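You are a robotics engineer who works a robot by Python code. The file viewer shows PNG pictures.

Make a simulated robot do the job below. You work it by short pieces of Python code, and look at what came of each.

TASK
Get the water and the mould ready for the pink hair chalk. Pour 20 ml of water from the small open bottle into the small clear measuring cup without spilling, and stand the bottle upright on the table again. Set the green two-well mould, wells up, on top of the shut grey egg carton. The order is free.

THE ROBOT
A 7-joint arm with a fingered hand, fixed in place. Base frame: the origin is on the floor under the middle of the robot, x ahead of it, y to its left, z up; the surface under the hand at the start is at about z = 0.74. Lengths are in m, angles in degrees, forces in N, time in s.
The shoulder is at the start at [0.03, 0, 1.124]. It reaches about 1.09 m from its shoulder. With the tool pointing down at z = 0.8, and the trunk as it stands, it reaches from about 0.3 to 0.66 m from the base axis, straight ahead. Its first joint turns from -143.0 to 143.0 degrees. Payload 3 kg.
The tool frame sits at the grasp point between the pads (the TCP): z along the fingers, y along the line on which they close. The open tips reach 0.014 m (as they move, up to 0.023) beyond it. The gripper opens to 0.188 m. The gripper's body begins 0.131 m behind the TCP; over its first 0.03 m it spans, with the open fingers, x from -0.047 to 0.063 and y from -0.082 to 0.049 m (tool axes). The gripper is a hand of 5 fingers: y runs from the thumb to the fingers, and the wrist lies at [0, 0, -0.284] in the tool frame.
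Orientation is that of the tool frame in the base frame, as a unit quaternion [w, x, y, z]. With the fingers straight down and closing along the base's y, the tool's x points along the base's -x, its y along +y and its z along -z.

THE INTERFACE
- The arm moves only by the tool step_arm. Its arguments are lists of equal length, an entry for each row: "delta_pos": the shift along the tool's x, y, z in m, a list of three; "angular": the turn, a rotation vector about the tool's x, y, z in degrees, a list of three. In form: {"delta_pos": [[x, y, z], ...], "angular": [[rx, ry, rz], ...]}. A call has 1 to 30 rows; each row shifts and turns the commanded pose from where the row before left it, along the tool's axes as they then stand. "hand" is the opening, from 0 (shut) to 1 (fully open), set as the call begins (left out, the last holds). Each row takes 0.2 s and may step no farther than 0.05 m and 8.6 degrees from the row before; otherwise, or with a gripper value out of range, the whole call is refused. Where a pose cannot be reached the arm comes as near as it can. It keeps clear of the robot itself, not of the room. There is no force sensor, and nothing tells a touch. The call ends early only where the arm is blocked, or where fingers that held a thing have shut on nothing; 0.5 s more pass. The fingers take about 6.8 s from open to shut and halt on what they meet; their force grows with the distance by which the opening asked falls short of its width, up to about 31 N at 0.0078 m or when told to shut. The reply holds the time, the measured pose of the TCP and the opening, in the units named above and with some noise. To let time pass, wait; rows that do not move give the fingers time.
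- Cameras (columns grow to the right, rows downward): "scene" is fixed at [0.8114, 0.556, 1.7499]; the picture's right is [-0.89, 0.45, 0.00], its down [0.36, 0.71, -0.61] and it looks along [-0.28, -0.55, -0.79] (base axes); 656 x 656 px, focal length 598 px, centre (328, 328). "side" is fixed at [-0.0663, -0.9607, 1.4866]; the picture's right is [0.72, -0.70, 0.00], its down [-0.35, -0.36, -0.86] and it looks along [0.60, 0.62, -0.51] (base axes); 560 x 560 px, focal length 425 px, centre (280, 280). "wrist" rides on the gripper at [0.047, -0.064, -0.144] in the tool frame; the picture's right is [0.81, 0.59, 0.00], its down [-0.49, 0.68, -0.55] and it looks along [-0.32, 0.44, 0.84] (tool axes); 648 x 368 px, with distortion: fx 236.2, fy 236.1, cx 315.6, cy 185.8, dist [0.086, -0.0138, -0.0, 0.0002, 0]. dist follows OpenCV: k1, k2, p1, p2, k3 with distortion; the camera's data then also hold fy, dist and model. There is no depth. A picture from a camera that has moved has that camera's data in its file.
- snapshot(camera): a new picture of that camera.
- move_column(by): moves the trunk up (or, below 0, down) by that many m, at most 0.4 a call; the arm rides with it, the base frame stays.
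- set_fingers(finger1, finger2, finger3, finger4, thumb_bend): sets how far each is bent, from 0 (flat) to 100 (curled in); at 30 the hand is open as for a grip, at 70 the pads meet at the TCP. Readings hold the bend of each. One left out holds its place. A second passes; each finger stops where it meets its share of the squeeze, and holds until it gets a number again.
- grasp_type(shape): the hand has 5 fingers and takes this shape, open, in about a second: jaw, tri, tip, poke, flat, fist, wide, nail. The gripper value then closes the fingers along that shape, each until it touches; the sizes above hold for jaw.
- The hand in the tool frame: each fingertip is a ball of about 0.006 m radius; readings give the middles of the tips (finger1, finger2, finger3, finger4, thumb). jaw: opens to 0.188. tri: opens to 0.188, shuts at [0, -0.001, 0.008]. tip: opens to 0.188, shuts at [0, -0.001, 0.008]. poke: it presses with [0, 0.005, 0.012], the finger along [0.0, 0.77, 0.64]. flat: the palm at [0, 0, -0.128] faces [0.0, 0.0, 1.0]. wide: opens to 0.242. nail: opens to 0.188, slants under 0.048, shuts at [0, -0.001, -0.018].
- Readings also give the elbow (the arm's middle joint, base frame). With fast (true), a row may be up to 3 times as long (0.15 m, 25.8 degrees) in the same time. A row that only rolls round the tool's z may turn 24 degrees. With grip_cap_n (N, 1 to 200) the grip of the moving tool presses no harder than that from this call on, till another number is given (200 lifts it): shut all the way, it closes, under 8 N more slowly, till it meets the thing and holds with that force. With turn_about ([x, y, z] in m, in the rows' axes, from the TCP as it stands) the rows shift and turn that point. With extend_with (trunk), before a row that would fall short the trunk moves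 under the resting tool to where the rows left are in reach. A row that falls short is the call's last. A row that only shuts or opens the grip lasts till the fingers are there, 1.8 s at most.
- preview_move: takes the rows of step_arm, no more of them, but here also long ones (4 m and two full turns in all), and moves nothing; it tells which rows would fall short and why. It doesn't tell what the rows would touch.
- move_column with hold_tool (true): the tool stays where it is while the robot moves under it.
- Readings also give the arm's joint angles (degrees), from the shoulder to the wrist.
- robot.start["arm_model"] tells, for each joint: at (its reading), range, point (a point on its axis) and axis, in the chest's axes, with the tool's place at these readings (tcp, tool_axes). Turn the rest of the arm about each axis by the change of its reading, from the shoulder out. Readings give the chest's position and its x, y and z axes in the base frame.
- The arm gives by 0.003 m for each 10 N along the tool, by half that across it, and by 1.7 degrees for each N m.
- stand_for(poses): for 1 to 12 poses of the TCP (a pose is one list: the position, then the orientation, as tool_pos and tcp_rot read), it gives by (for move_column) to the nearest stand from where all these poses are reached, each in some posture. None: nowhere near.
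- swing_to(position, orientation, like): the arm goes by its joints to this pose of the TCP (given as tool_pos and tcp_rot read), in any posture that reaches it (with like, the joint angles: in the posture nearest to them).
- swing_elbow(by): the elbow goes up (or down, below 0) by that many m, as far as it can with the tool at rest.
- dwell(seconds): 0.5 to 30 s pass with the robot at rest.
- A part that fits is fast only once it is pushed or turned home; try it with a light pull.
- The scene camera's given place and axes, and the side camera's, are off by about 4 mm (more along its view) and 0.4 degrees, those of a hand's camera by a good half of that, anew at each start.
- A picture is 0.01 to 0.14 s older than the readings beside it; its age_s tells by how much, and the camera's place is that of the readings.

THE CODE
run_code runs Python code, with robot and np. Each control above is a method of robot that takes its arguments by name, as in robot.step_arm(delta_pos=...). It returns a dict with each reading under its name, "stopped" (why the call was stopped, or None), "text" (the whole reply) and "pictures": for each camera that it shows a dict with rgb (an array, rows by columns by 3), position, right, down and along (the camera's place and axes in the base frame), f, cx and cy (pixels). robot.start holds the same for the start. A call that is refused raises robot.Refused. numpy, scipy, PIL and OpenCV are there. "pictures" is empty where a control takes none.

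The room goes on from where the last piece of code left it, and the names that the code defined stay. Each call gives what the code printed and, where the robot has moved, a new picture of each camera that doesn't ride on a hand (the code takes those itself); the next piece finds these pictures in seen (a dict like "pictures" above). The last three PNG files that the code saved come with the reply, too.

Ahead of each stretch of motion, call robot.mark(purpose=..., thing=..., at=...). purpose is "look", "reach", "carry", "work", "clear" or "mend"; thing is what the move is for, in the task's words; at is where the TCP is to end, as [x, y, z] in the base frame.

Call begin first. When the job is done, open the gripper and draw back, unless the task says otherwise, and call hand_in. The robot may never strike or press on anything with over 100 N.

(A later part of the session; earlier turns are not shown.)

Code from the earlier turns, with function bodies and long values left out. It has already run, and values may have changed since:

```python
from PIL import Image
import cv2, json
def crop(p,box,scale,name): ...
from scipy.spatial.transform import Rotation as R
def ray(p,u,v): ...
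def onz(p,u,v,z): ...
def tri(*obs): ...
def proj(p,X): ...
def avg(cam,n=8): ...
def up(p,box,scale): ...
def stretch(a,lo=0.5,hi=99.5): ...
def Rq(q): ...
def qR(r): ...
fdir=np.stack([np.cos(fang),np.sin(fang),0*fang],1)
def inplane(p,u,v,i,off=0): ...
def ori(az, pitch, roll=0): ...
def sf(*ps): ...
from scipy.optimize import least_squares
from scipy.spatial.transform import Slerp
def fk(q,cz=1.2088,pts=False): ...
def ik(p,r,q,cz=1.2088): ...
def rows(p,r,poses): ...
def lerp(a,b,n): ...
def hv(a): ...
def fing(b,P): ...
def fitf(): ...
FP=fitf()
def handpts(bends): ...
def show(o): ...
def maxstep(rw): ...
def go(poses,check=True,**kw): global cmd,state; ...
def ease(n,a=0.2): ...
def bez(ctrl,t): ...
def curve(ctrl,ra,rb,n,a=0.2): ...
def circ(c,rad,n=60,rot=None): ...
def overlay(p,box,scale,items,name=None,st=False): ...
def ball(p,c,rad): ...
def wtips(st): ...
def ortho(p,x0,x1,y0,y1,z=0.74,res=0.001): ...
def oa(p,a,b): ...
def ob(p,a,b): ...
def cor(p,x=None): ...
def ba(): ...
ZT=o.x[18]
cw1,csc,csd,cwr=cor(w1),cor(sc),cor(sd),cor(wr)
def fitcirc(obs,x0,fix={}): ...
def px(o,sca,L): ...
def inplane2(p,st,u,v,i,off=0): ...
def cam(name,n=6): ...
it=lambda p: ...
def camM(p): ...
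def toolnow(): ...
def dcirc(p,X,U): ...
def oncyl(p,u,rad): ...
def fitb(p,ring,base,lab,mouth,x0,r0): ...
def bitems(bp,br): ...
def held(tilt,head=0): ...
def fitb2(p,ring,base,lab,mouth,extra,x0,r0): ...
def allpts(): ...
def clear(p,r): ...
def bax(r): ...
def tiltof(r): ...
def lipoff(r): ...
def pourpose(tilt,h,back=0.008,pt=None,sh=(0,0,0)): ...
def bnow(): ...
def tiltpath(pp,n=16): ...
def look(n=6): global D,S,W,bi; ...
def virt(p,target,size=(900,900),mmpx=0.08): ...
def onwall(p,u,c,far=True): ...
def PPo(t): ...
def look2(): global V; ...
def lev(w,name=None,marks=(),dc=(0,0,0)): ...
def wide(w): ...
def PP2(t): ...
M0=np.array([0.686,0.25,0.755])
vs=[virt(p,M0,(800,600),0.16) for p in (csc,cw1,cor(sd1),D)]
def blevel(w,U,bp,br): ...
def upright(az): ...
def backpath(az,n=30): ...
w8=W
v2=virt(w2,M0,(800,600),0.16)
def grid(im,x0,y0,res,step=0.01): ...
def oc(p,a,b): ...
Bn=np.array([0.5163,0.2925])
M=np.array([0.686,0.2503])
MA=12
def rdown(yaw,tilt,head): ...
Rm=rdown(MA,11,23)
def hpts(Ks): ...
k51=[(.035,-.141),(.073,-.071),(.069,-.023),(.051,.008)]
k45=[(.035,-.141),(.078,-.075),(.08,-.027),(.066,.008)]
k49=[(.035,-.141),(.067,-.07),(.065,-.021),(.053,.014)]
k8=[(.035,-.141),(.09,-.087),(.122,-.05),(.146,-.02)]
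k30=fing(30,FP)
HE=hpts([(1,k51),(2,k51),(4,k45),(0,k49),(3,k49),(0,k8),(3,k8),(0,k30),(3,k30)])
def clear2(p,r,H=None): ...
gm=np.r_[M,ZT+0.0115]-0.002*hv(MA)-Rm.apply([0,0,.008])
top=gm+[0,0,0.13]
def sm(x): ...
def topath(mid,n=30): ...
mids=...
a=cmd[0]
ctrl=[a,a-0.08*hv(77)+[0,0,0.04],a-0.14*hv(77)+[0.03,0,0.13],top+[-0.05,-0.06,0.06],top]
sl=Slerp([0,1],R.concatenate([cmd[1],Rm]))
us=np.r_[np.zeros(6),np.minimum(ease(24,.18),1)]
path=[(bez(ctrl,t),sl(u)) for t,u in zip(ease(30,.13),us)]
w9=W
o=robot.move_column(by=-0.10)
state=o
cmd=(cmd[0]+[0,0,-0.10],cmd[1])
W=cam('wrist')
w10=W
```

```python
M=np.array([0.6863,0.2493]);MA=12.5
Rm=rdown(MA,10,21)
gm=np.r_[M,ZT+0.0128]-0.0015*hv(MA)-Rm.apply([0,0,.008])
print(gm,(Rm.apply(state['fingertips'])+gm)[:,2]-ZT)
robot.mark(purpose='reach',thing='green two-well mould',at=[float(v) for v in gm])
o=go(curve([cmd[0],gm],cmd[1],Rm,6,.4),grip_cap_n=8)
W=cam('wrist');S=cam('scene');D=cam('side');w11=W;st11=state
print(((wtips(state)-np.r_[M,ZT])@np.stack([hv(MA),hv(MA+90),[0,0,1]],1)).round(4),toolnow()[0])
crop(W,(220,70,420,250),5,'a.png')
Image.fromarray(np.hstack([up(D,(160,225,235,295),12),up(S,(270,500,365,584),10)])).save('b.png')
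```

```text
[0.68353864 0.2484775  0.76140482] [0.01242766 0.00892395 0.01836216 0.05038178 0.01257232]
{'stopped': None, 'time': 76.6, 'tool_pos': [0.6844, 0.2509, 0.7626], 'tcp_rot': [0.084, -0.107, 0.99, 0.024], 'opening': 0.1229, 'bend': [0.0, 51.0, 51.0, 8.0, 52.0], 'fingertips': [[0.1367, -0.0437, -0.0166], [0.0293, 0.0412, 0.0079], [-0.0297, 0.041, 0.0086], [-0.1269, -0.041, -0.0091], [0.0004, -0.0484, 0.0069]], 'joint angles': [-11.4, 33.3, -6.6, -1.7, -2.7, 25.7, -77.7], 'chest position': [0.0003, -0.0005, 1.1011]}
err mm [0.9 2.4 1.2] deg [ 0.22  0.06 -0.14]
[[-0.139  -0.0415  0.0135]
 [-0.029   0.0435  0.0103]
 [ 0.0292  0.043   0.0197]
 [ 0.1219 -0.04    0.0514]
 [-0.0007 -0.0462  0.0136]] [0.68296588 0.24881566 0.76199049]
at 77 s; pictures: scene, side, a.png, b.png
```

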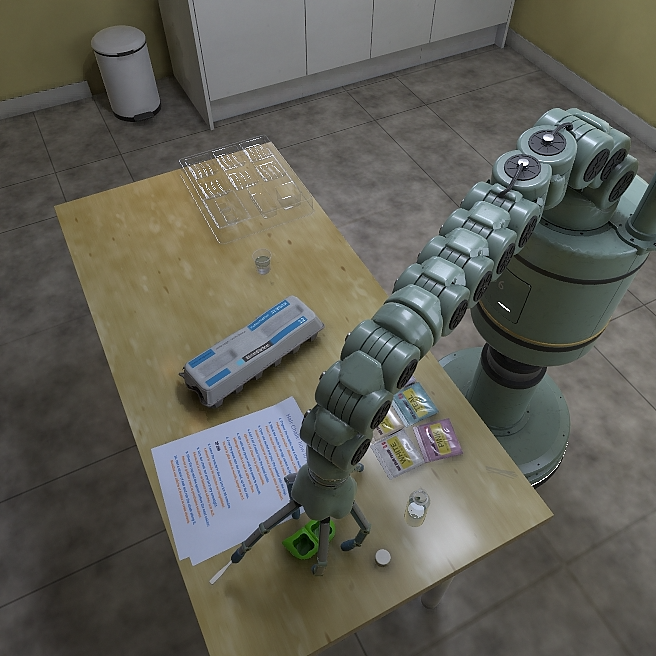

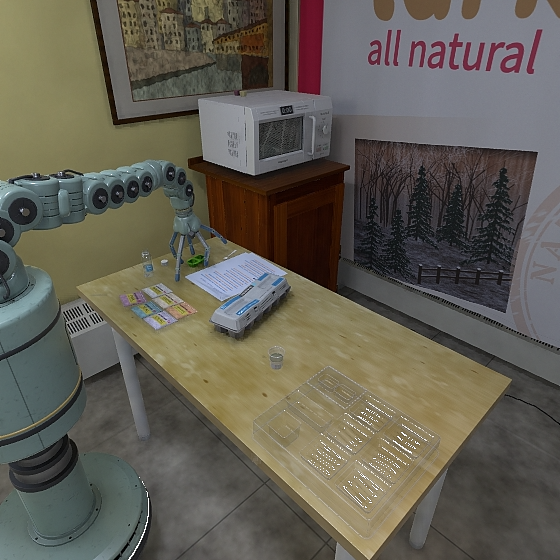

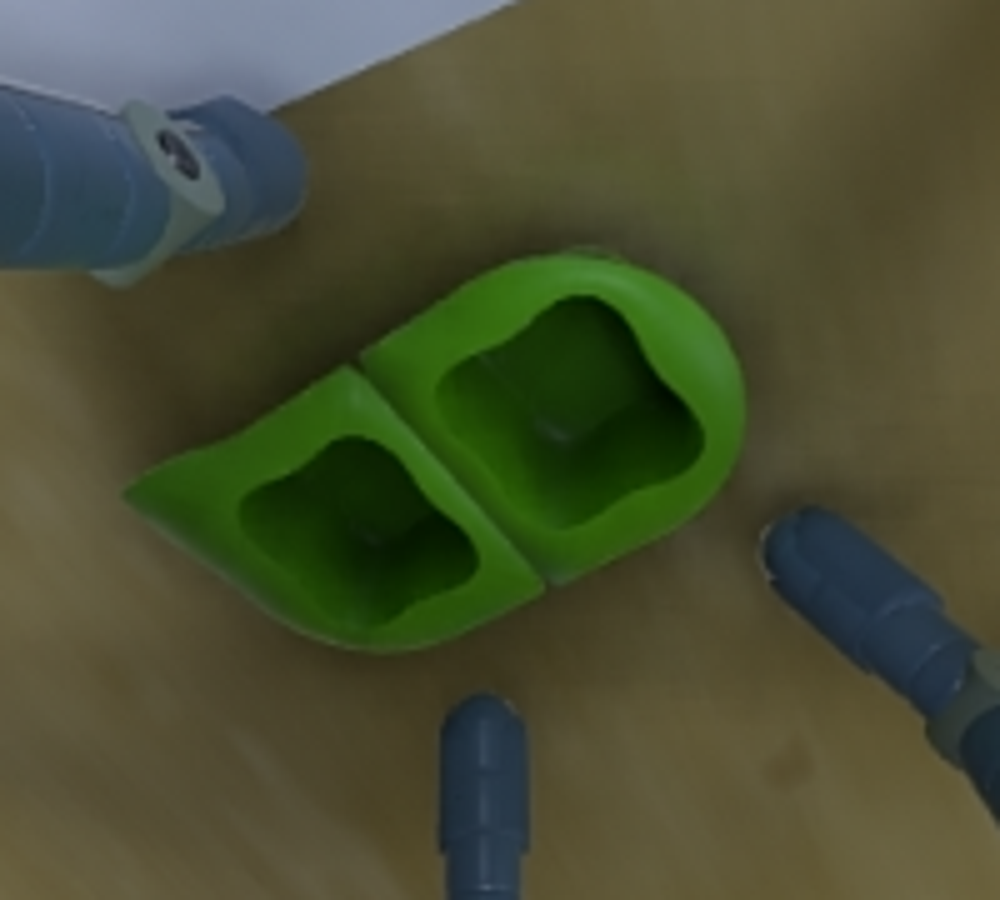

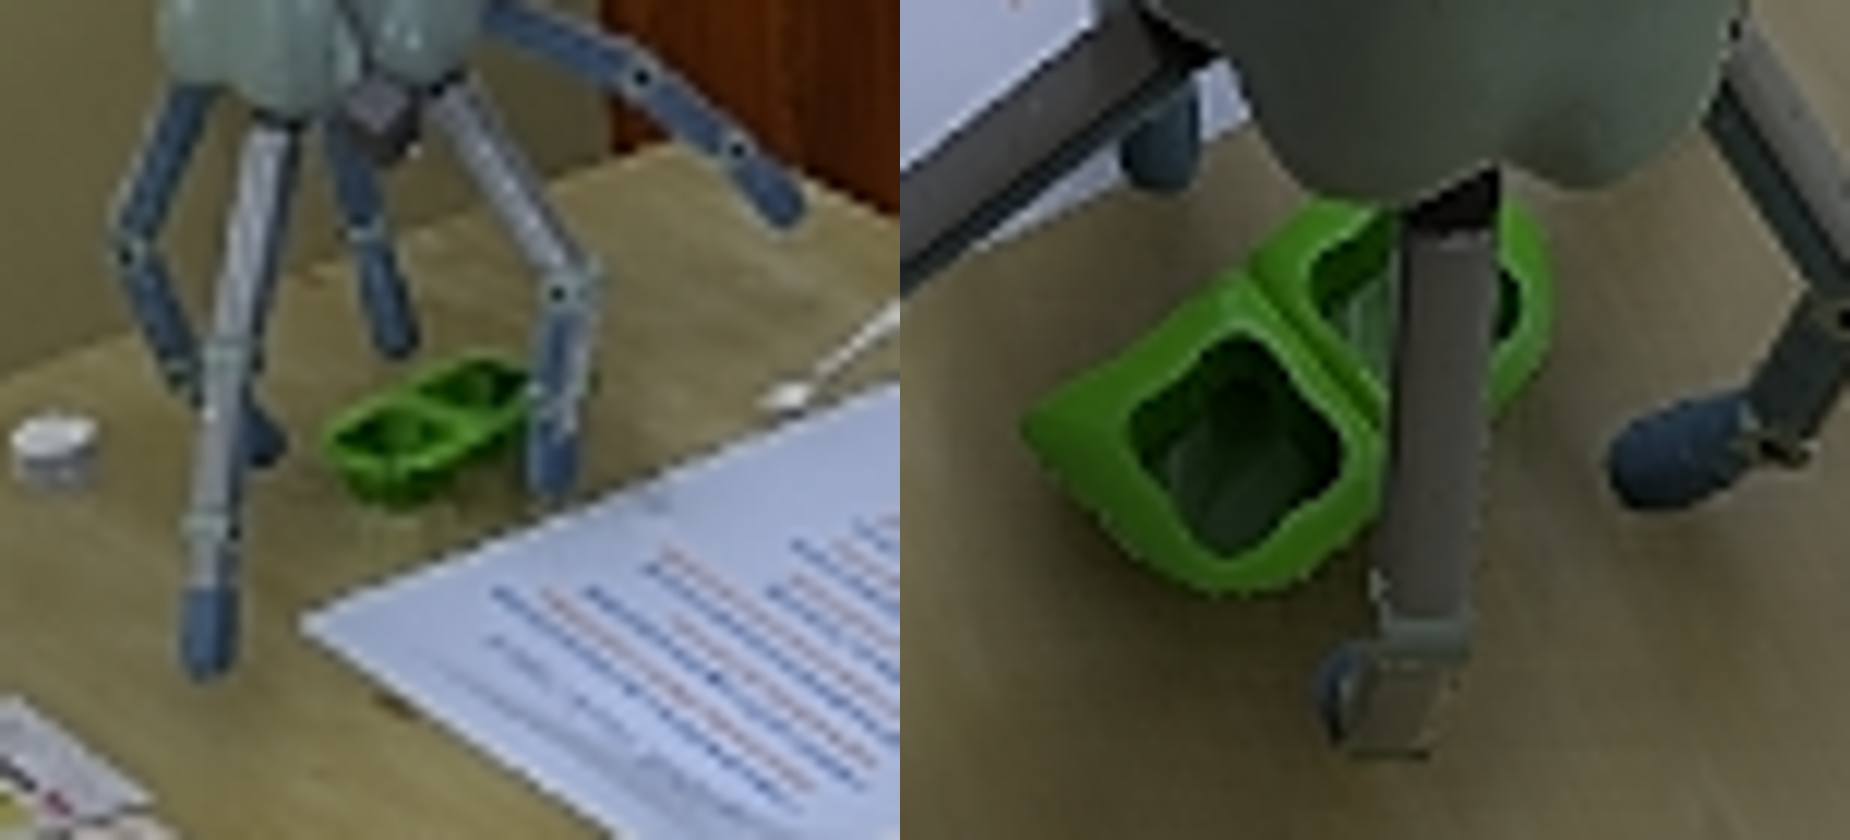

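```python
print('horn',tri((w11,220+122/5,70+495/5),(w10,513/2,298/2),(w9,572/2,202/2),(vs[0],83,322),(vs[3],700,250)))
print('groove-',tri((w11,220+355/5,70+362/5),(vs[0],329,182),(vs[1],529,323)))
print('groove+',tri((w11,220+549/5,70+587/5),(vs[0],484,408),(vs[1],288,238),(v2,257,257)))
v8=virt(w8,M0,(800,600),0.16)
ims=[]
for z in(.755,.757,.759):
    out=np.array([onz(w11,220+a/5,70+b/5,z) for a,b in[(360,355),(420,312),(480,272),(560,252),(640,268),(710,320),(745,400),(735,465),(690,520),(620,557),(549,588),(470,630),(385,655)]])
    ims.append(np.vstack([overlay(p,(100,100,700,560),1,[(out,(255,0,0))]) for p in(v8,vs[1])]))
Image.fromarray(np.hstack(ims)).save('a.png')
```

```text
horn (array([0.73520832, 0.23477888, 0.75853556]), [0.001447144753717695, 0.0006539815558389688, 0.000939120894378325, 0.000826061615678024, 0.001833842853045941])
groove- (array([0.69093552, 0.22737492, 0.75962762]), [0.0018713141386719593, 0.0019123406266247037, 0.00018942715003411205])
groove+ (array([0.68205631, 0.2725398 , 0.75801243]), [0.001670696488063706, 0.0011144538409188728, 0.0007026680675714834, 0.0014745926565299565])
at 77 s; pictures: a.png
```

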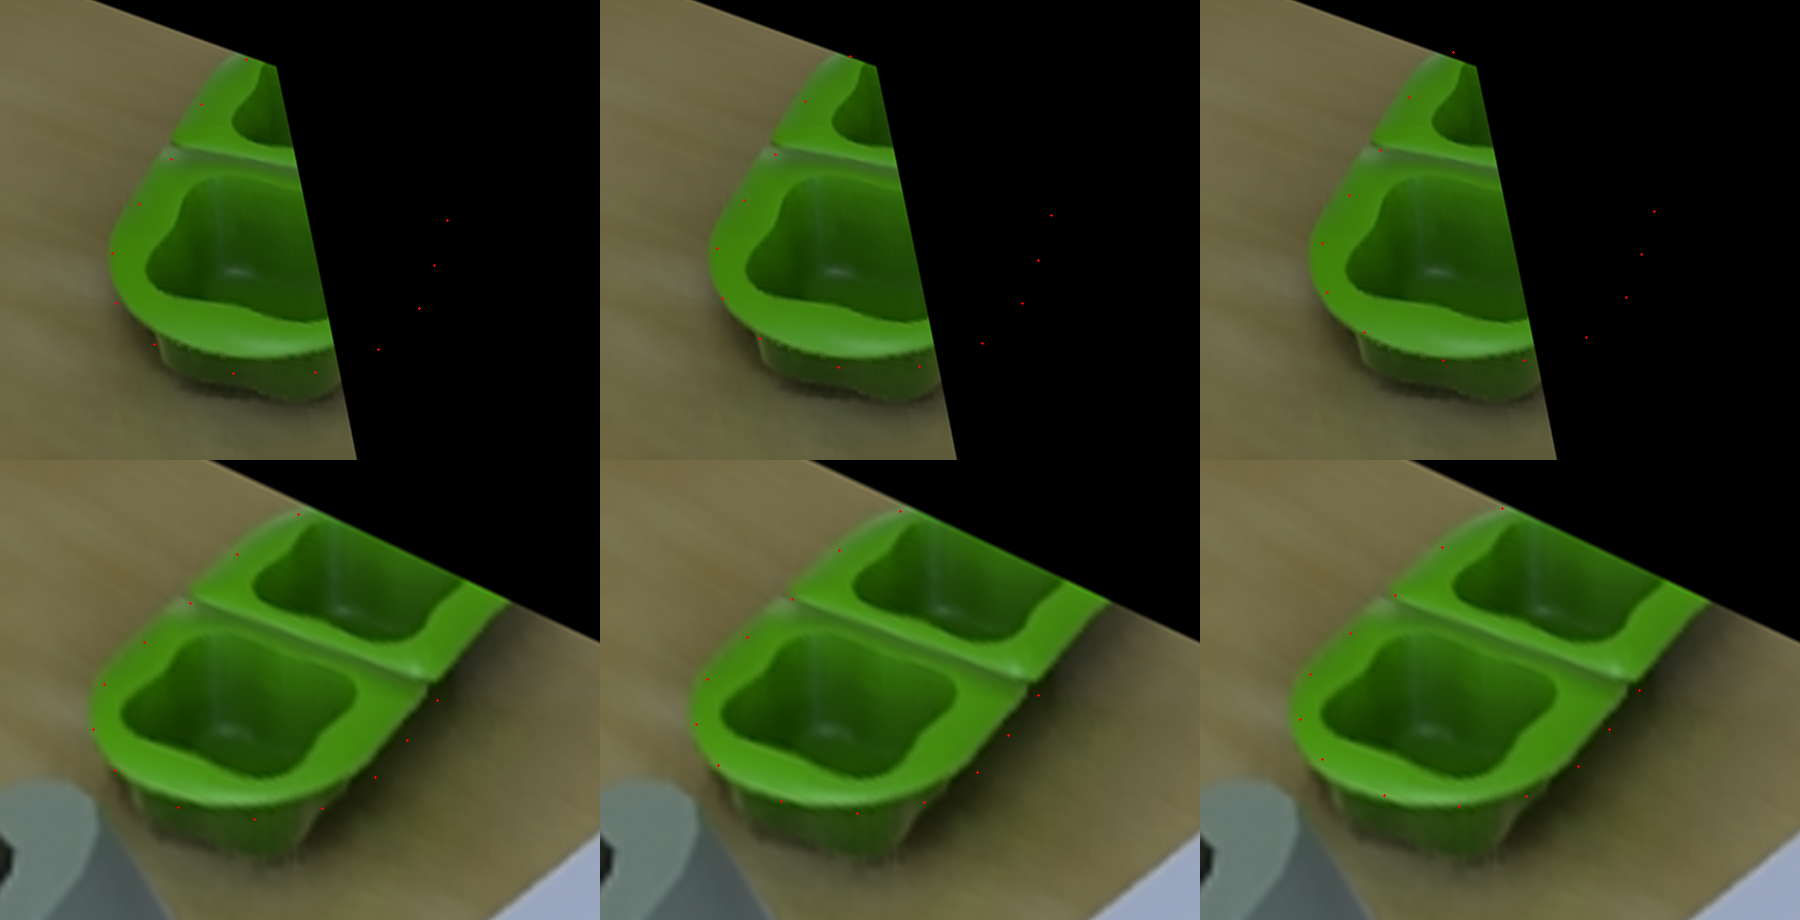

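```python
o=robot.set_fingers(finger2=61.5,finger3=59.5,thumb_bend=64);state=o;show(o)
W=cam('wrist');S=cam('scene');D=cam('side');w12=W;st12=state
print(((wtips(state)-np.r_[M,ZT])@np.stack([hv(MA),hv(MA+90),[0,0,1]],1)).round(4),toolnow()[0])
crop(W,(220,70,420,250),5,'a.png')
Image.fromarray(np.hstack([up(D,(160,225,235,295),12),up(S,(270,500,365,584),10)])).save('b.png')
```

```text
{'stopped': None, 'time': 77.8, 'tool_pos': [0.6844, 0.2506, 0.7622], 'tcp_rot': [0.084, -0.107, 0.99, 0.023], 'opening': 0.1241, 'bend': [0.0, 58.0, 58.0, 8.0, 61.0], 'fingertips': [[0.1367, -0.0437, -0.0166], [0.0194, 0.0279, 0.008], [-0.019, 0.0272, 0.0081], [-0.1269, -0.041, -0.0091], [0.0, -0.0293, 0.0073]], 'joint angles': [-11.4, 33.3, -6.6, -1.7, -2.8, 25.7, -77.7], 'chest position': [0.0004, -0.0004, 1.1011]}
[[-0.1391 -0.0417  0.0132]
 [-0.0193  0.0299  0.011 ]
 [ 0.0185  0.029   0.0175]
 [ 0.1219 -0.0402  0.0511]
 [-0.0003 -0.0274  0.0135]] [0.68294999 0.2485165  0.76152355]
at 78 s; pictures: scene, side, a.png, b.png
```

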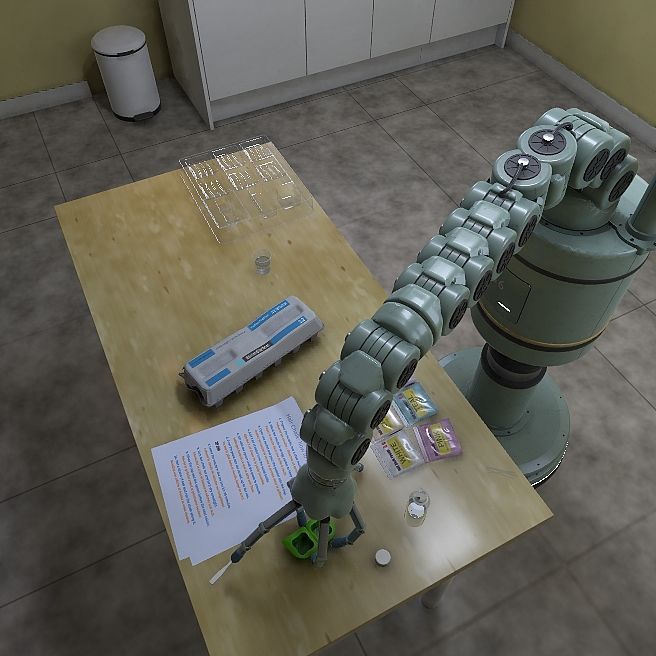

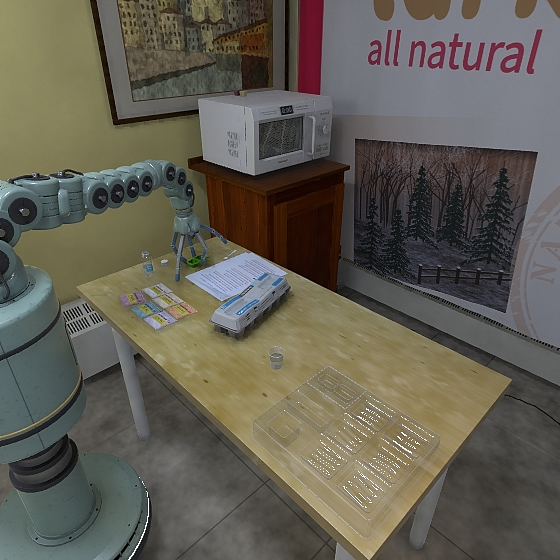

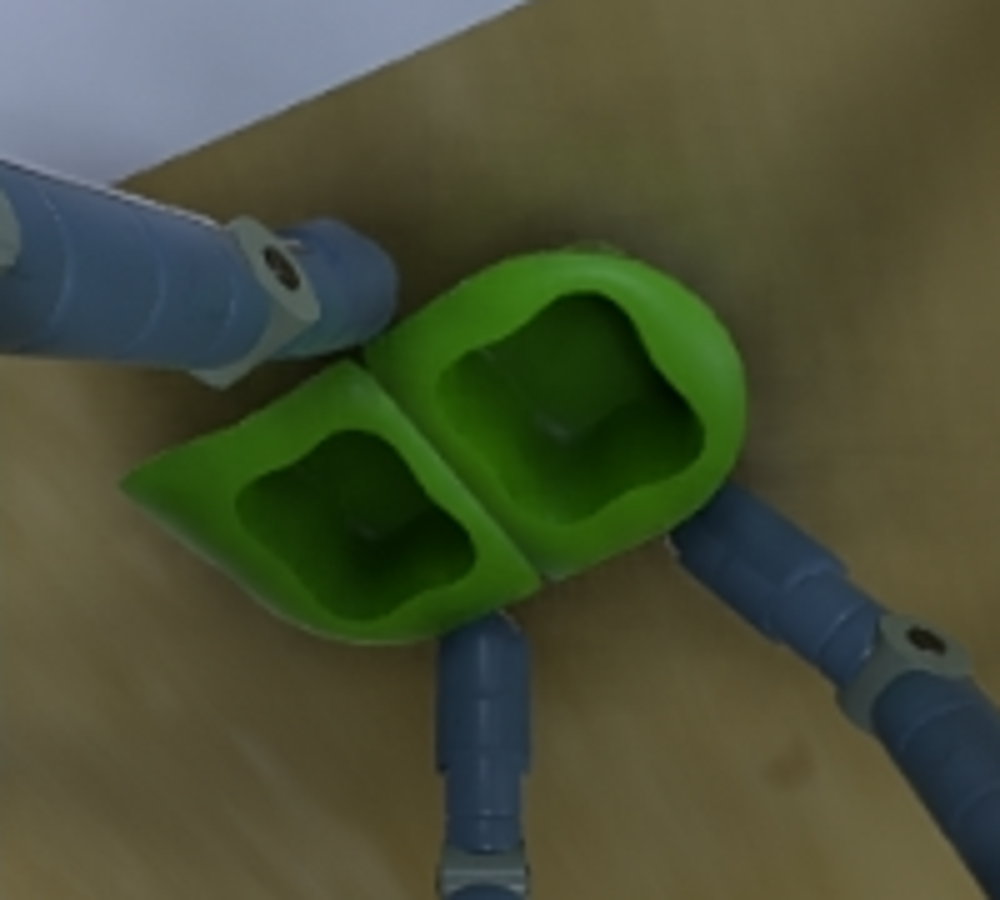

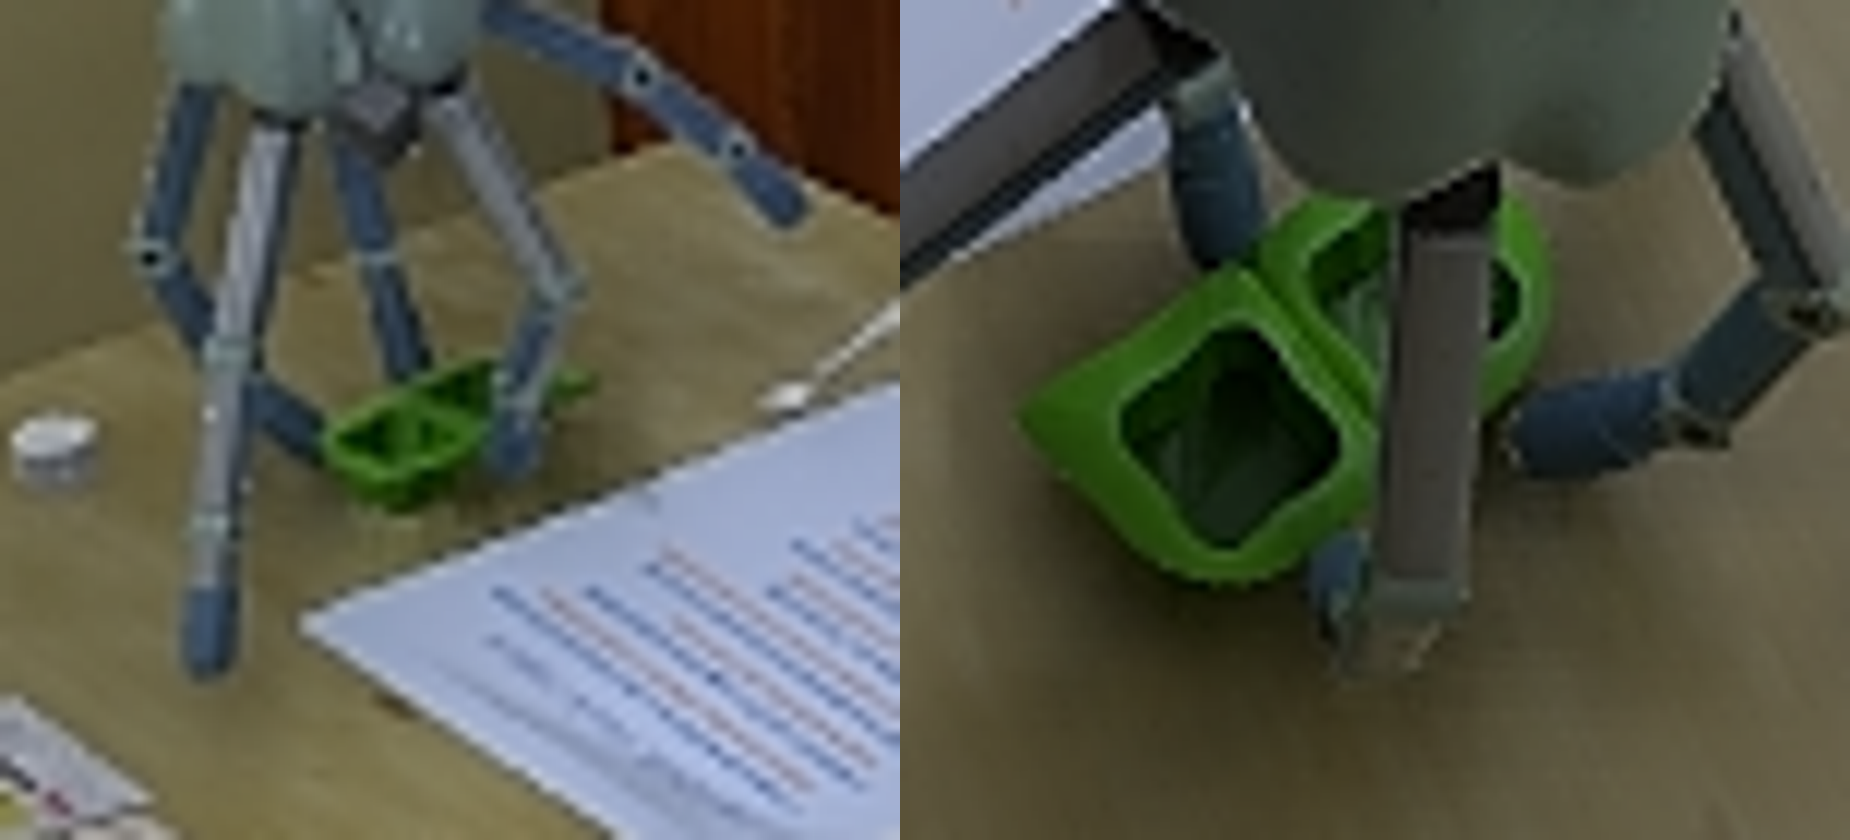

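```python
KC=np.array([0.636,-0.1326])
mT=(cmd[1].inv().apply(np.r_[M,ZT]-cmd[0]),cmd[1].inv()*R.from_rotvec([0,0,np.radians(MA)]))
def place(z,yaw=27,slope=2.0,c=None):
    c=KC if c is None else c
    rm=R.from_rotvec(-np.radians(slope)*hv(15.7+90))*R.from_rotvec([0,0,np.radians(yaw)]);r=rm*mT[1].inv();return np.r_[c,z]-r.apply(mT[0]),r
pl=place(0.805)
robot.mark(purpose='carry',thing='green two-well mould',at=[float(v) for v in pl[0]])
a=cmd[0];path=[(a+np.array([0,0,h])+np.array([-.1,-.25,0])*h*h/.045,cmd[1]) for h in(0,.0003,.002,.007,.015,.025,.035,.042,.045)]
o=go(path)
W=cam('wrist');D=cam('side');w13=W
Image.fromarray(np.hstack([up(w12,(220,70,400,250),5),up(W,(220,70,400,250),5)])).save('a.png')
crop(D,(155,205,245,295),10,'b.png')
```

```text
{'stopped': None, 'time': 80.2, 'tool_pos': [0.6795, 0.2375, 0.807], 'tcp_rot': [0.083, -0.107, 0.991, 0.023], 'opening': 0.125, 'bend': [0.0, 60.0, 59.0, 8.0, 64.0], 'fingertips': [[0.1367, -0.0437, -0.0166], [0.017, 0.0239, 0.0081], [-0.019, 0.0272, 0.0081], [-0.1269, -0.041, -0.0091], [0.0005, -0.0216, 0.0077]], 'joint angles': [-8.8, 29.3, -7.7, 2.4, 0.1, 24.2, -78.1], 'chest position': [0.0004, -0.0004, 1.1011]}
err mm [0.5 0.3 0.6] deg [ 0.09  0.17 -0.16]
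at 80 s; pictures: scene, side, a.png, b.png
```

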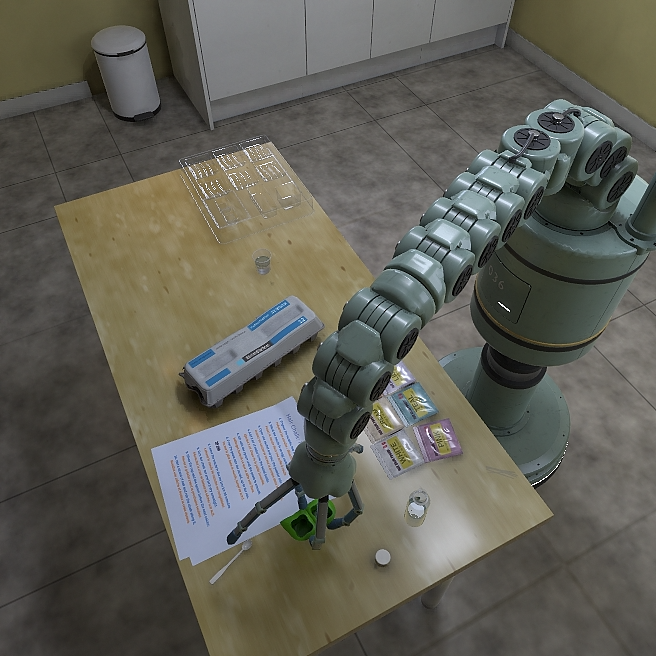

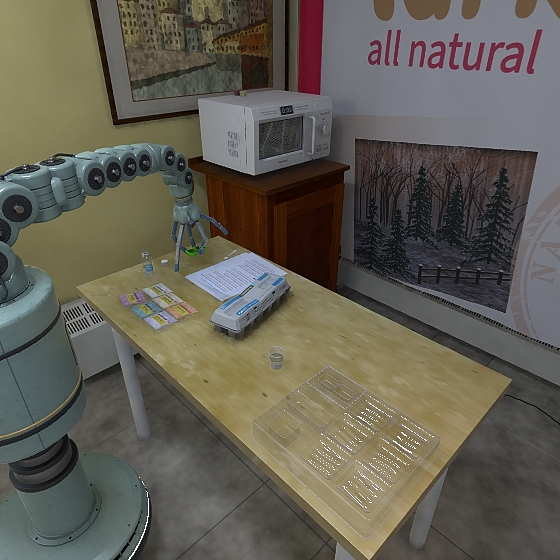

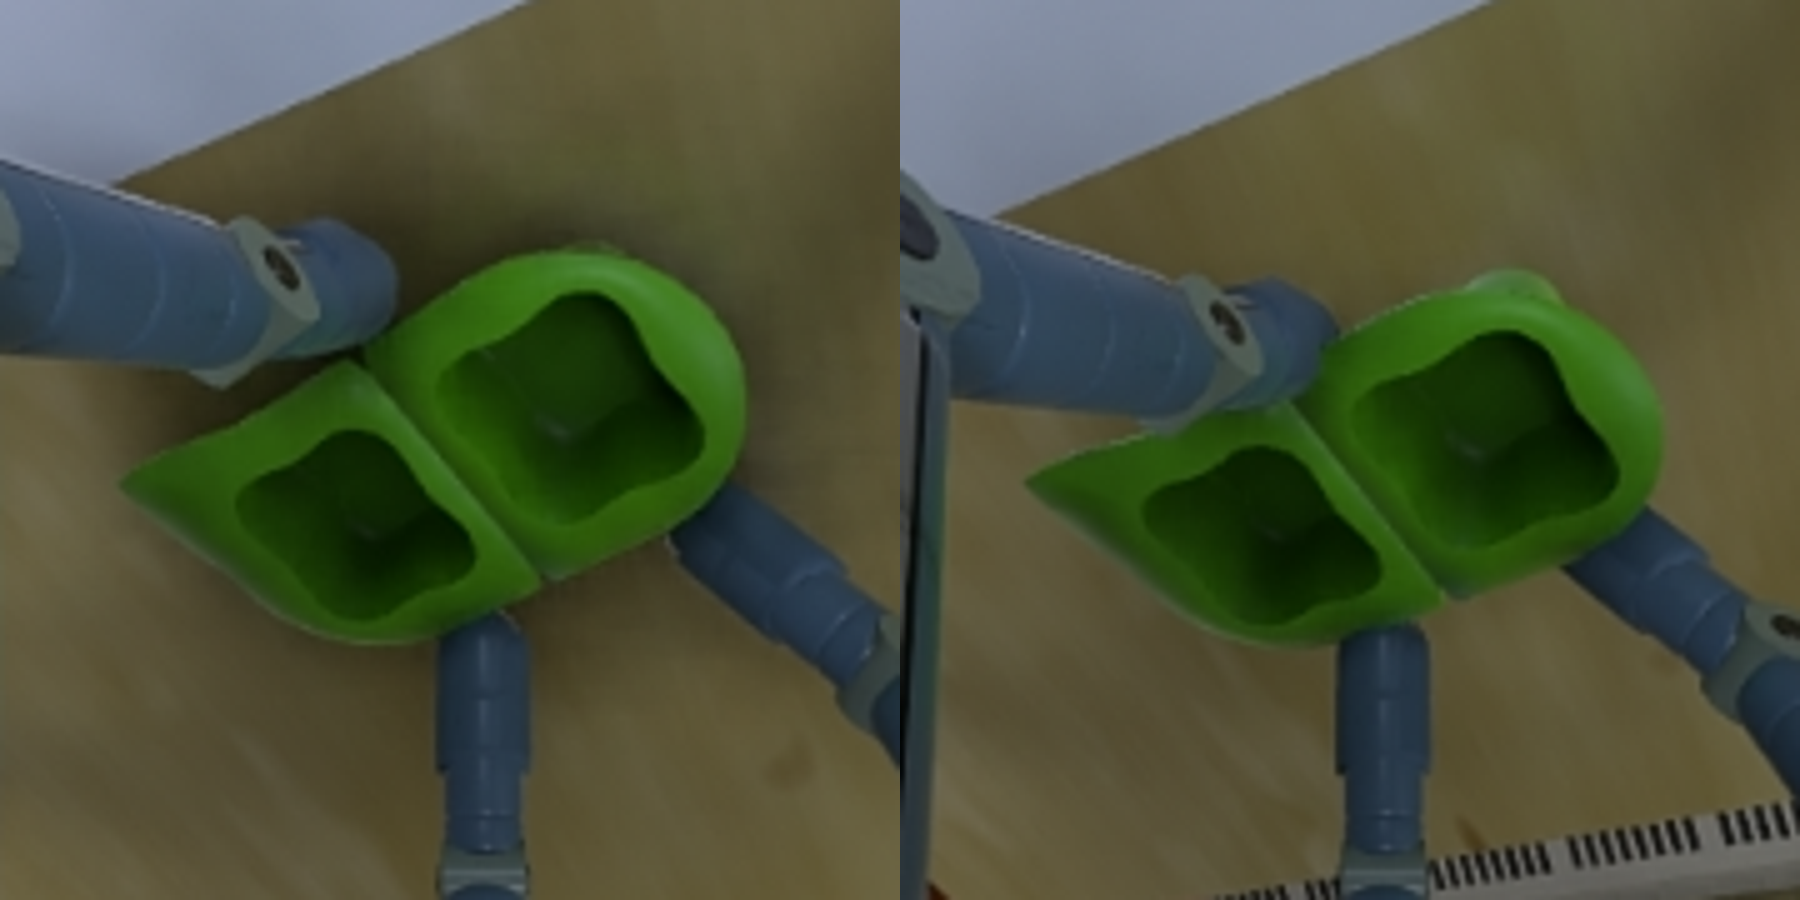

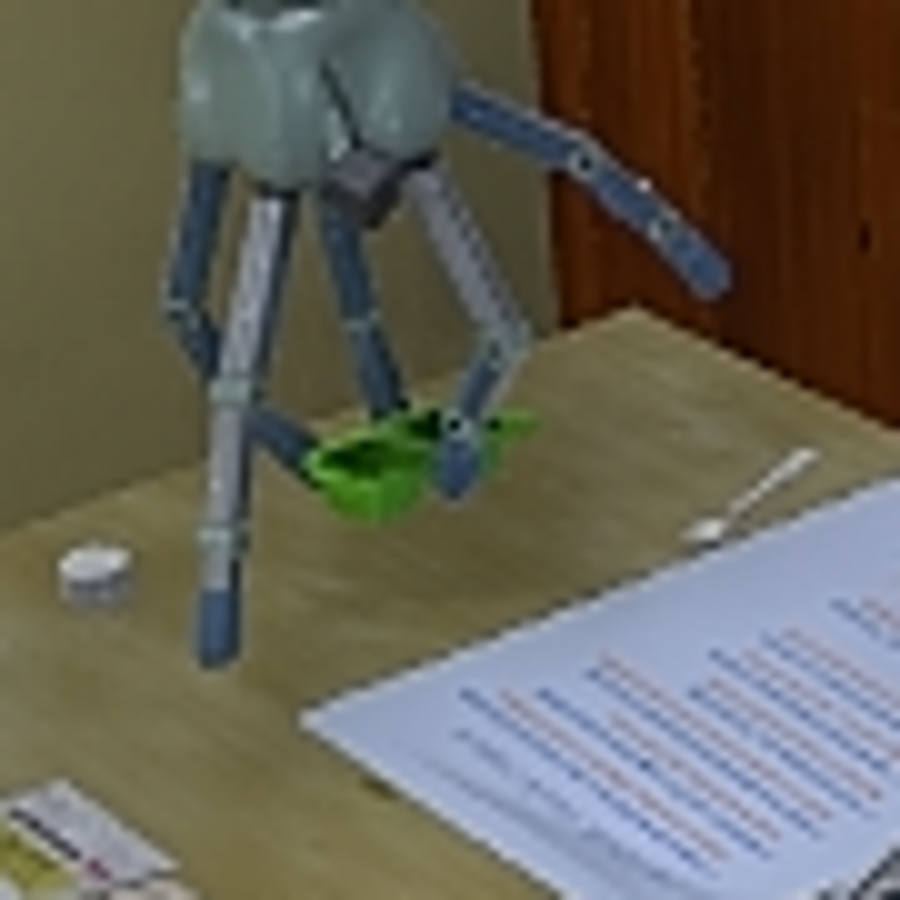

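```python
S=cam('scene')
O2=np.array([220,70])
A=[((122,495),.7595),((549,587),.7595),((355,362),.7595),((435,398),.762),((582,294),.762),((705,445),.762),((552,527),.762),((238,515),.762),((353,435),.762),((479,558),.762),((360,627),.762),((557,437),.743),((372,539),.743),((595,247),ZT)]
Bp=[(124,484),(549,600),(385,398),(450,415),(610,330),(719,478),(560,551),(241,512),(367,446),(482,572),(352,624),(566,450),(372,532),(620,268)]
XW=np.array([onz(w11,*(O2+np.array(u)/5),z) for u,z in A]);Mc=np.r_[XW[3:11,:2].mean(0),ZT];RM0=R.from_rotvec([0,0,np.radians(MA)])
XM=RM0.inv().apply(XW-Mc);print(Mc,XM.round(4))
def gmask(p,box,s):
    im=up(p,box,s).astype(float);return cv2.GaussianBlur((im[...,1]-im[...,0]*.75-im[...,2]*.5)/(im[...,1]+10),(0,0),2)
def contour(p,box,s,th=0.22):
    m=(gmask(p,box,s)>th).astype(np.uint8);c=max(cv2.findContours(m,cv2.RETR_EXTERNAL,cv2.CHAIN_APPROX_NONE)[0],key=len)[:,0];return (c+.5)/s+box[:2]
box=(220,70,420,250)
c11=contour(w11,box,5);OUT=RM0.inv().apply(np.array([onz(w11,*u,.7595) for u in c11[::18]])-Mc)
from scipy.spatial import cKDTree
def fitm(w,pts,x0,r0,extra=()):
    tree=cKDTree(contour(w,box,5));U=O2+np.array(pts)/5
    use=~((np.abs(OUT[:,0]-.003)<.02)&(OUT[:,1]<0))&~((OUT[:,0]<-.015)&(OUT[:,1]<-.008))
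    def f(x):
        r=R.from_rotvec(x[3:])*r0;T=lambda X:r.apply(X)+x[:3]
        e=[(proj(w,T(XM))-U).ravel()/.9,tree.query(proj(w,T(OUT[use])))[0]/.7]
        for q,X,u in extra:e.append((proj(q,T(X))[0]-u)/.4)
        return np.concatenate(e)
    o=least_squares(f,np.r_[x0,0,0,0],x_scale=[.001]*3+[.02]*3,loss='soft_l1',diff_step=None);return o.x[:3],R.from_rotvec(o.x[3:])*r0,np.sqrt(np.mean(o.fun**2))
mp,mr,e=fitm(w13,Bp,Mc+cmd[0]-gm,RM0);print(mp,np.degrees((RM0.inv()*mr).as_rotvec()),e,'shift',mp-(Mc+cmd[0]-gm))
def mit(mp,mr):return [(mr.apply(OUT)+mp,(255,0,0)),(mr.apply(XM)+mp,(255,255,0))]
overlay(w13,box,5,mit(mp,mr),'a.png')
Image.fromarray(np.hstack([overlay(D,(175,232,220,270),20,mit(mp,mr)),overlay(S,(272,485,352,561),10,mit(mp,mr))])).save('b.png')
tp,tr=toolnow();print('tips in mould frame',mr.inv().apply(tr.apply(state['fingertips'])+tp-mp).round(4))
```

```text
[0.68664882 0.24669538 0.74072636] [[ 0.0454 -0.0232  0.0188]
 [ 0.0013  0.0239  0.0188]
 [ 0.0012 -0.0213  0.0188]
 [-0.0057 -0.0122  0.0213]
 [-0.0298 -0.014   0.0213]
 [-0.0314  0.0126  0.0213]
 [-0.0068  0.0133  0.0213]
 [ 0.031  -0.0123  0.0213]
 [ 0.0074 -0.0137  0.0213]
 [ 0.0055  0.0124  0.0213]
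 [ 0.0298  0.0139  0.0213]
 [-0.0076  0.0108  0.0023]
 [ 0.0298  0.011   0.0023]
 [-0.0282 -0.0105  0.    ]]
[0.68051888 0.23440625 0.78646815] [-3.10206569  3.37310083 -4.18186319] 0.7470007540754452 shift [-0.00162994 -0.00103913  0.0007418 ]
tips in mould frame [[-0.1361 -0.052   0.0009]
 [-0.0193  0.0239  0.0099]
 [ 0.0155  0.0292  0.0185]
 [ 0.1214 -0.0344  0.0548]
 [ 0.     -0.0205  0.0106]]
at 80 s; pictures: a.png, b.png
```

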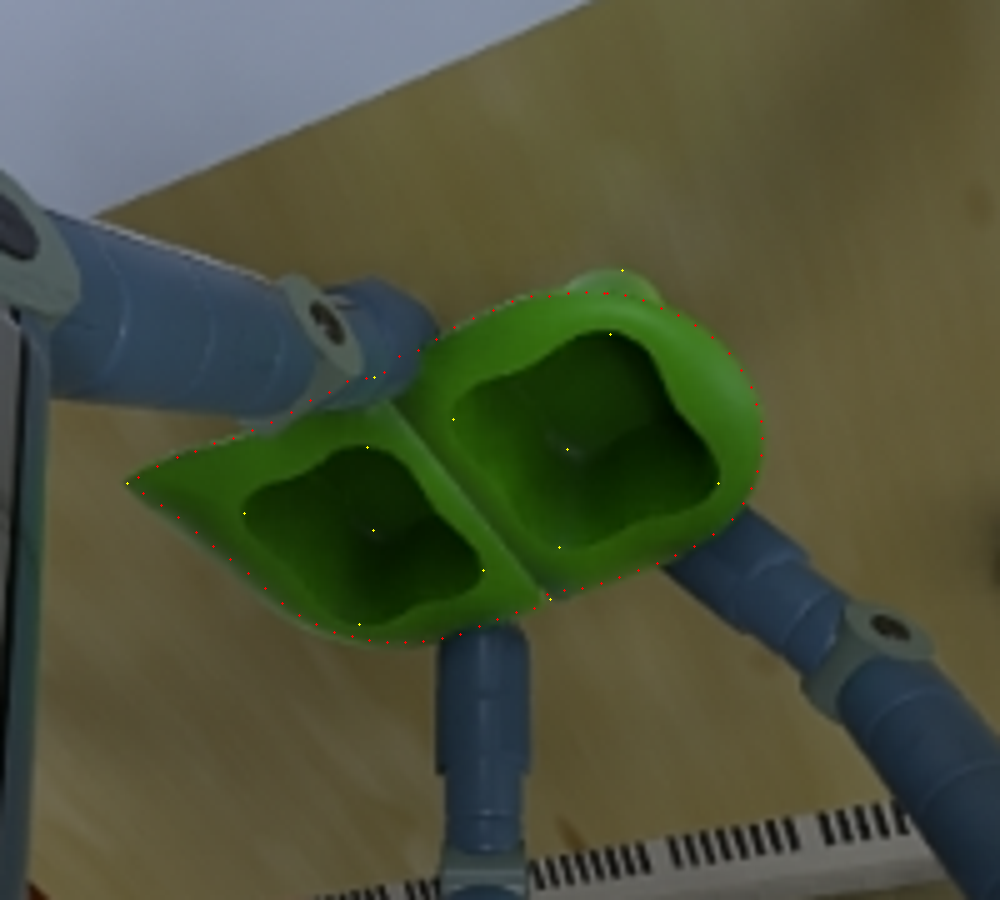

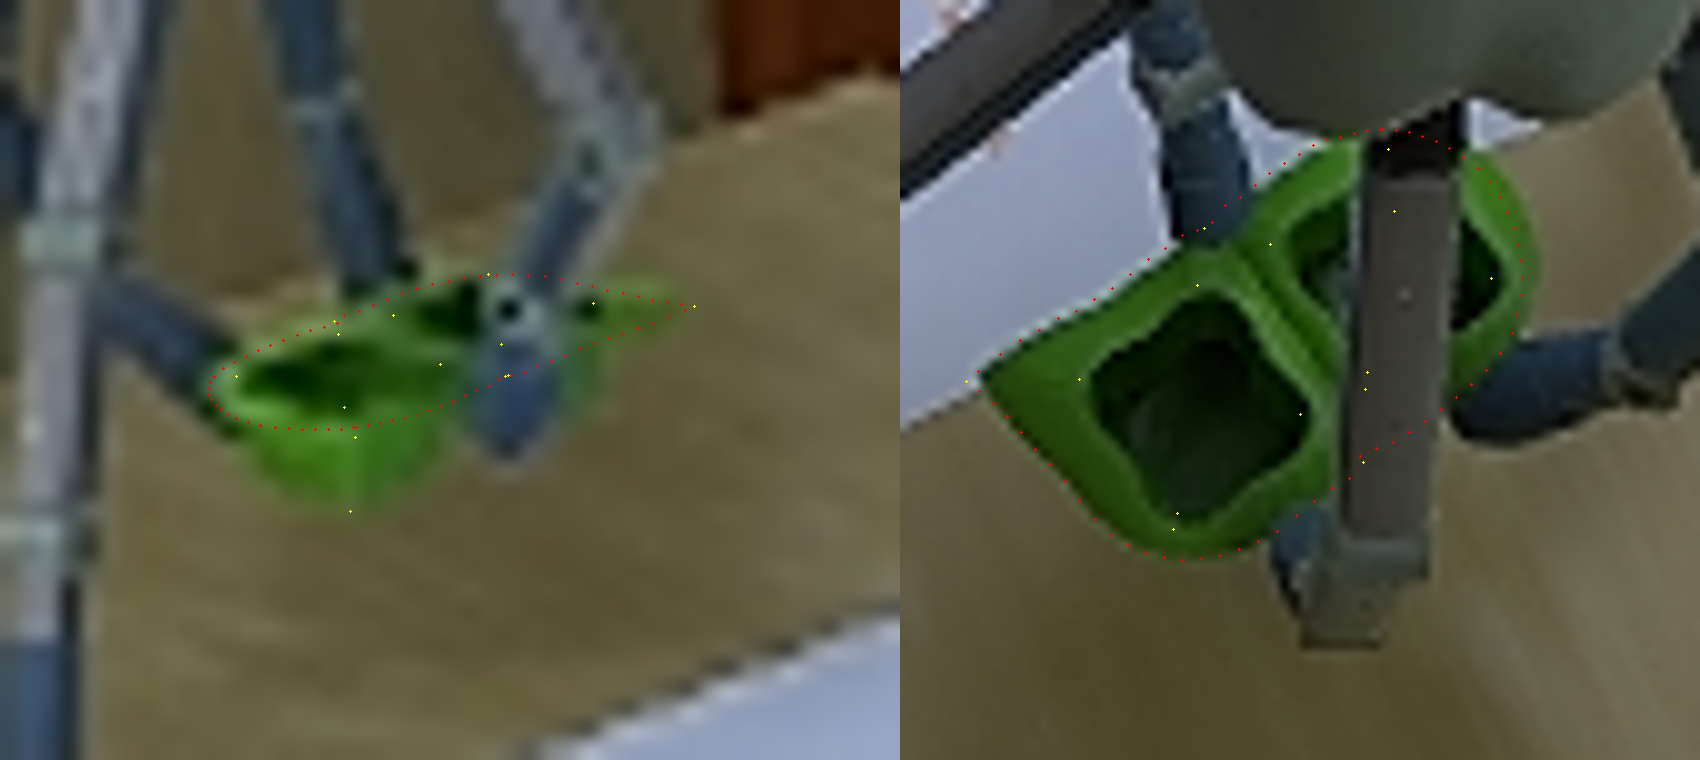

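```python
from scipy.ndimage import map_coordinates, gaussian_filter
from matplotlib.path import Path
def feat(w,sg):
    im=w['rgb'].astype(float);g=np.log(im[...,1]+8);c=(im[...,1]-im[...,0]*.75-im[...,2]*.5)/(im[...,1]+10)
    return [gaussian_filter(g,sg)-gaussian_filter(g,3*sg+1),gaussian_filter(np.clip(c,.1,.35),sg)*2]
gx,gy=np.meshgrid(np.arange(-.05,.052,.0007),np.arange(-.03,.03,.0007));GP=np.stack([gx.ravel(),gy.ravel()],1)
OUTd=RM0.inv().apply(np.array([onz(w11,*u,.7595) for u in c11[::2]])-Mc)
dout=cKDTree(OUTd[:,:2]).query(GP)[0];ins=Path(OUTd[:,:2]).contains_points(GP)
well=(np.abs(np.abs(GP[:,0])-.0185)<.0125)&(np.abs(GP[:,1])<.0125)
keep=(ins|(dout<.0015))&~well&~((np.abs(GP[:,0]-.005)<.018)&(GP[:,1]<-.016))&~((GP[:,0]<-.018)&(GP[:,1]<-.01)&(dout<.003))
GX=np.c_[GP,np.where(ins,np.minimum(.0188+dout*.6,.0213),.0188)][keep]
def samp(F,uv):return np.concatenate([map_coordinates(f,[uv[:,1]-.5,uv[:,0]-.5],order=3,prefilter=False) for f in F])
def dense(w,x0,r0,extra=()):
    x=np.r_[x0,0,0,0]
    for sg in(1.5,.6):
        ref=samp(feat(w11,sg),proj(w11,RM0.apply(GX)+Mc));F=feat(w,sg)
        def f(x):
            r=R.from_rotvec(x[3:])*r0;e=[(samp(F,proj(w,r.apply(GX)+x[:3]))-ref)*4]
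            for q,X,u,sd_ in extra:e.append((proj(q,r.apply(X)+x[:3])[0]-u)/sd_)
            return np.concatenate(e)
        o=least_squares(f,x,x_scale=[.001]*3+[.02]*3);x=o.x
    return x[:3],R.from_rotvec(x[3:])*r0,np.sqrt(np.mean(o.fun**2))
hs=px([272,485],10,(78,375))-px([270,500],10,(120,430))+proj(S,XW[0])[0]
hd=px([175,232],20,(688,297))-px([160,225],12,(598,378))+proj(D,XW[0])[0]
for ex in ([],[(w13,XM[13],O2+np.array(Bp[13])/5,.4)],[(w13,XM[13],O2+np.array(Bp[13])/5,.4),(S,XM[0],hs,.4),(D,XM[0],hd,.3)]):
    mp2,mr2,e=dense(w13,mp,mr,ex);print(np.degrees((RM0.inv()*mr2).as_rotvec()).round(1),e,'shift',(mp2-(Mc+cmd[0]-gm)).round(4))
mp,mr=mp2,mr2
overlay(w13,box,5,mit(mp,mr),'a.png')
print('tips in mould frame',mr.inv().apply(tr.apply(state['fingertips'])+tp-mp).round(4))
```

```text
Traceback (most recent call last):
  File "code46", line 3, in <module>
    from matplotlib.path import Path
ModuleNotFoundError: No module named 'matplotlib'
at 80 s; pictures: none, as the robot has not moved
```

```python
def feat(w,sg):
    im=w['rgb'].astype(float);g=np.log(im[...,1]+8);c=(im[...,1]-im[...,0]*.75-im[...,2]*.5)/(im[...,1]+10)
    return [gaussian_filter(g,sg)-gaussian_filter(g,3*sg+1),gaussian_filter(np.clip(c,.1,.35),sg)*2]
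gx,gy=np.meshgrid(np.arange(-.05,.052,.0007),np.arange(-.03,.03,.0007));GP=np.stack([gx.ravel(),gy.ravel()],1)
OUTd=RM0.inv().apply(np.array([onz(w11,*u,.7595) for u in c11[::2]])-Mc)
poly=(OUTd[:,:2]*1000).astype(np.float32)
dout=cKDTree(OUTd[:,:2]).query(GP)[0];ins=np.array([cv2.pointPolygonTest(poly,(float(a*1000),float(b*1000)),False)>0 for a,b in GP])
well=(np.abs(np.abs(GP[:,0])-.0185)<.0125)&(np.abs(GP[:,1])<.0125)
keep=(ins|(dout<.0015))&~well&~((np.abs(GP[:,0]-.005)<.018)&(GP[:,1]<-.016))&~((GP[:,0]<-.018)&(GP[:,1]<-.01)&(dout<.003))
GX=np.c_[GP,np.where(ins,np.minimum(.0188+dout*.6,.0213),.0188)][keep]
def samp(F,uv):return np.concatenate([map_coordinates(f,[uv[:,1]-.5,uv[:,0]-.5],order=3,prefilter=False) for f in F])
def dense(w,x0,r0,extra=()):
    x=np.r_[x0,0,0,0]
    for sg in(1.5,.6):
        ref=samp(feat(w11,sg),proj(w11,RM0.apply(GX)+Mc));F=feat(w,sg)
        def f(x):
            r=R.from_rotvec(x[3:])*r0;e=[(samp(F,proj(w,r.apply(GX)+x[:3]))-ref)*4]
            for q,X,u,sd_ in extra:e.append((proj(q,r.apply(X)+x[:3])[0]-u)/sd_)
            return np.concatenate(e)
        o=least_squares(f,x,x_scale=[.001]*3+[.02]*3);x=o.x
    return x[:3],R.from_rotvec(x[3:])*r0,np.sqrt(np.mean(o.fun**2))
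hs=px([272,485],10,(78,375))-px([270,500],10,(120,430))+proj(S,XW[0])[0]
hd=px([175,232],20,(688,297))-px([160,225],12,(598,378))+proj(D,XW[0])[0]
for ex in ([],[(w13,XM[13],O2+np.array(Bp[13])/5,.4)],[(w13,XM[13],O2+np.array(Bp[13])/5,.4),(S,XM[0],hs,.4),(D,XM[0],hd,.3)]):
    mp2,mr2,e=dense(w13,mp,mr,ex);print(np.degrees((RM0.inv()*mr2).as_rotvec()).round(1),e,'shift',(mp2-(Mc+cmd[0]-gm)).round(4))
mp,mr=mp2,mr2
overlay(w13,box,5,mit(mp,mr),'a.png')
print('tips in mould frame',mr.inv().apply(tr.apply(state['fingertips'])+tp-mp).round(4))
```

```text
[-2.8  3.4 -4.1] 0.16341630954454062 shift [-0.0019 -0.0016  0.0012]
[-2.8  3.4 -4.1] 0.1637148336033806 shift [-0.0019 -0.0015  0.0012]
[-2.9  3.5 -4.1] 0.1666854360953081 shift [-0.002  -0.0017  0.0013]
tips in mould frame [[-0.1358 -0.0512  0.0004]
 [-0.0188  0.0246  0.0092]
 [ 0.016   0.0298  0.0179]
 [ 0.1217 -0.0338  0.0546]
 [ 0.0004 -0.0198  0.0101]]
at 80 s; pictures: a.png
```

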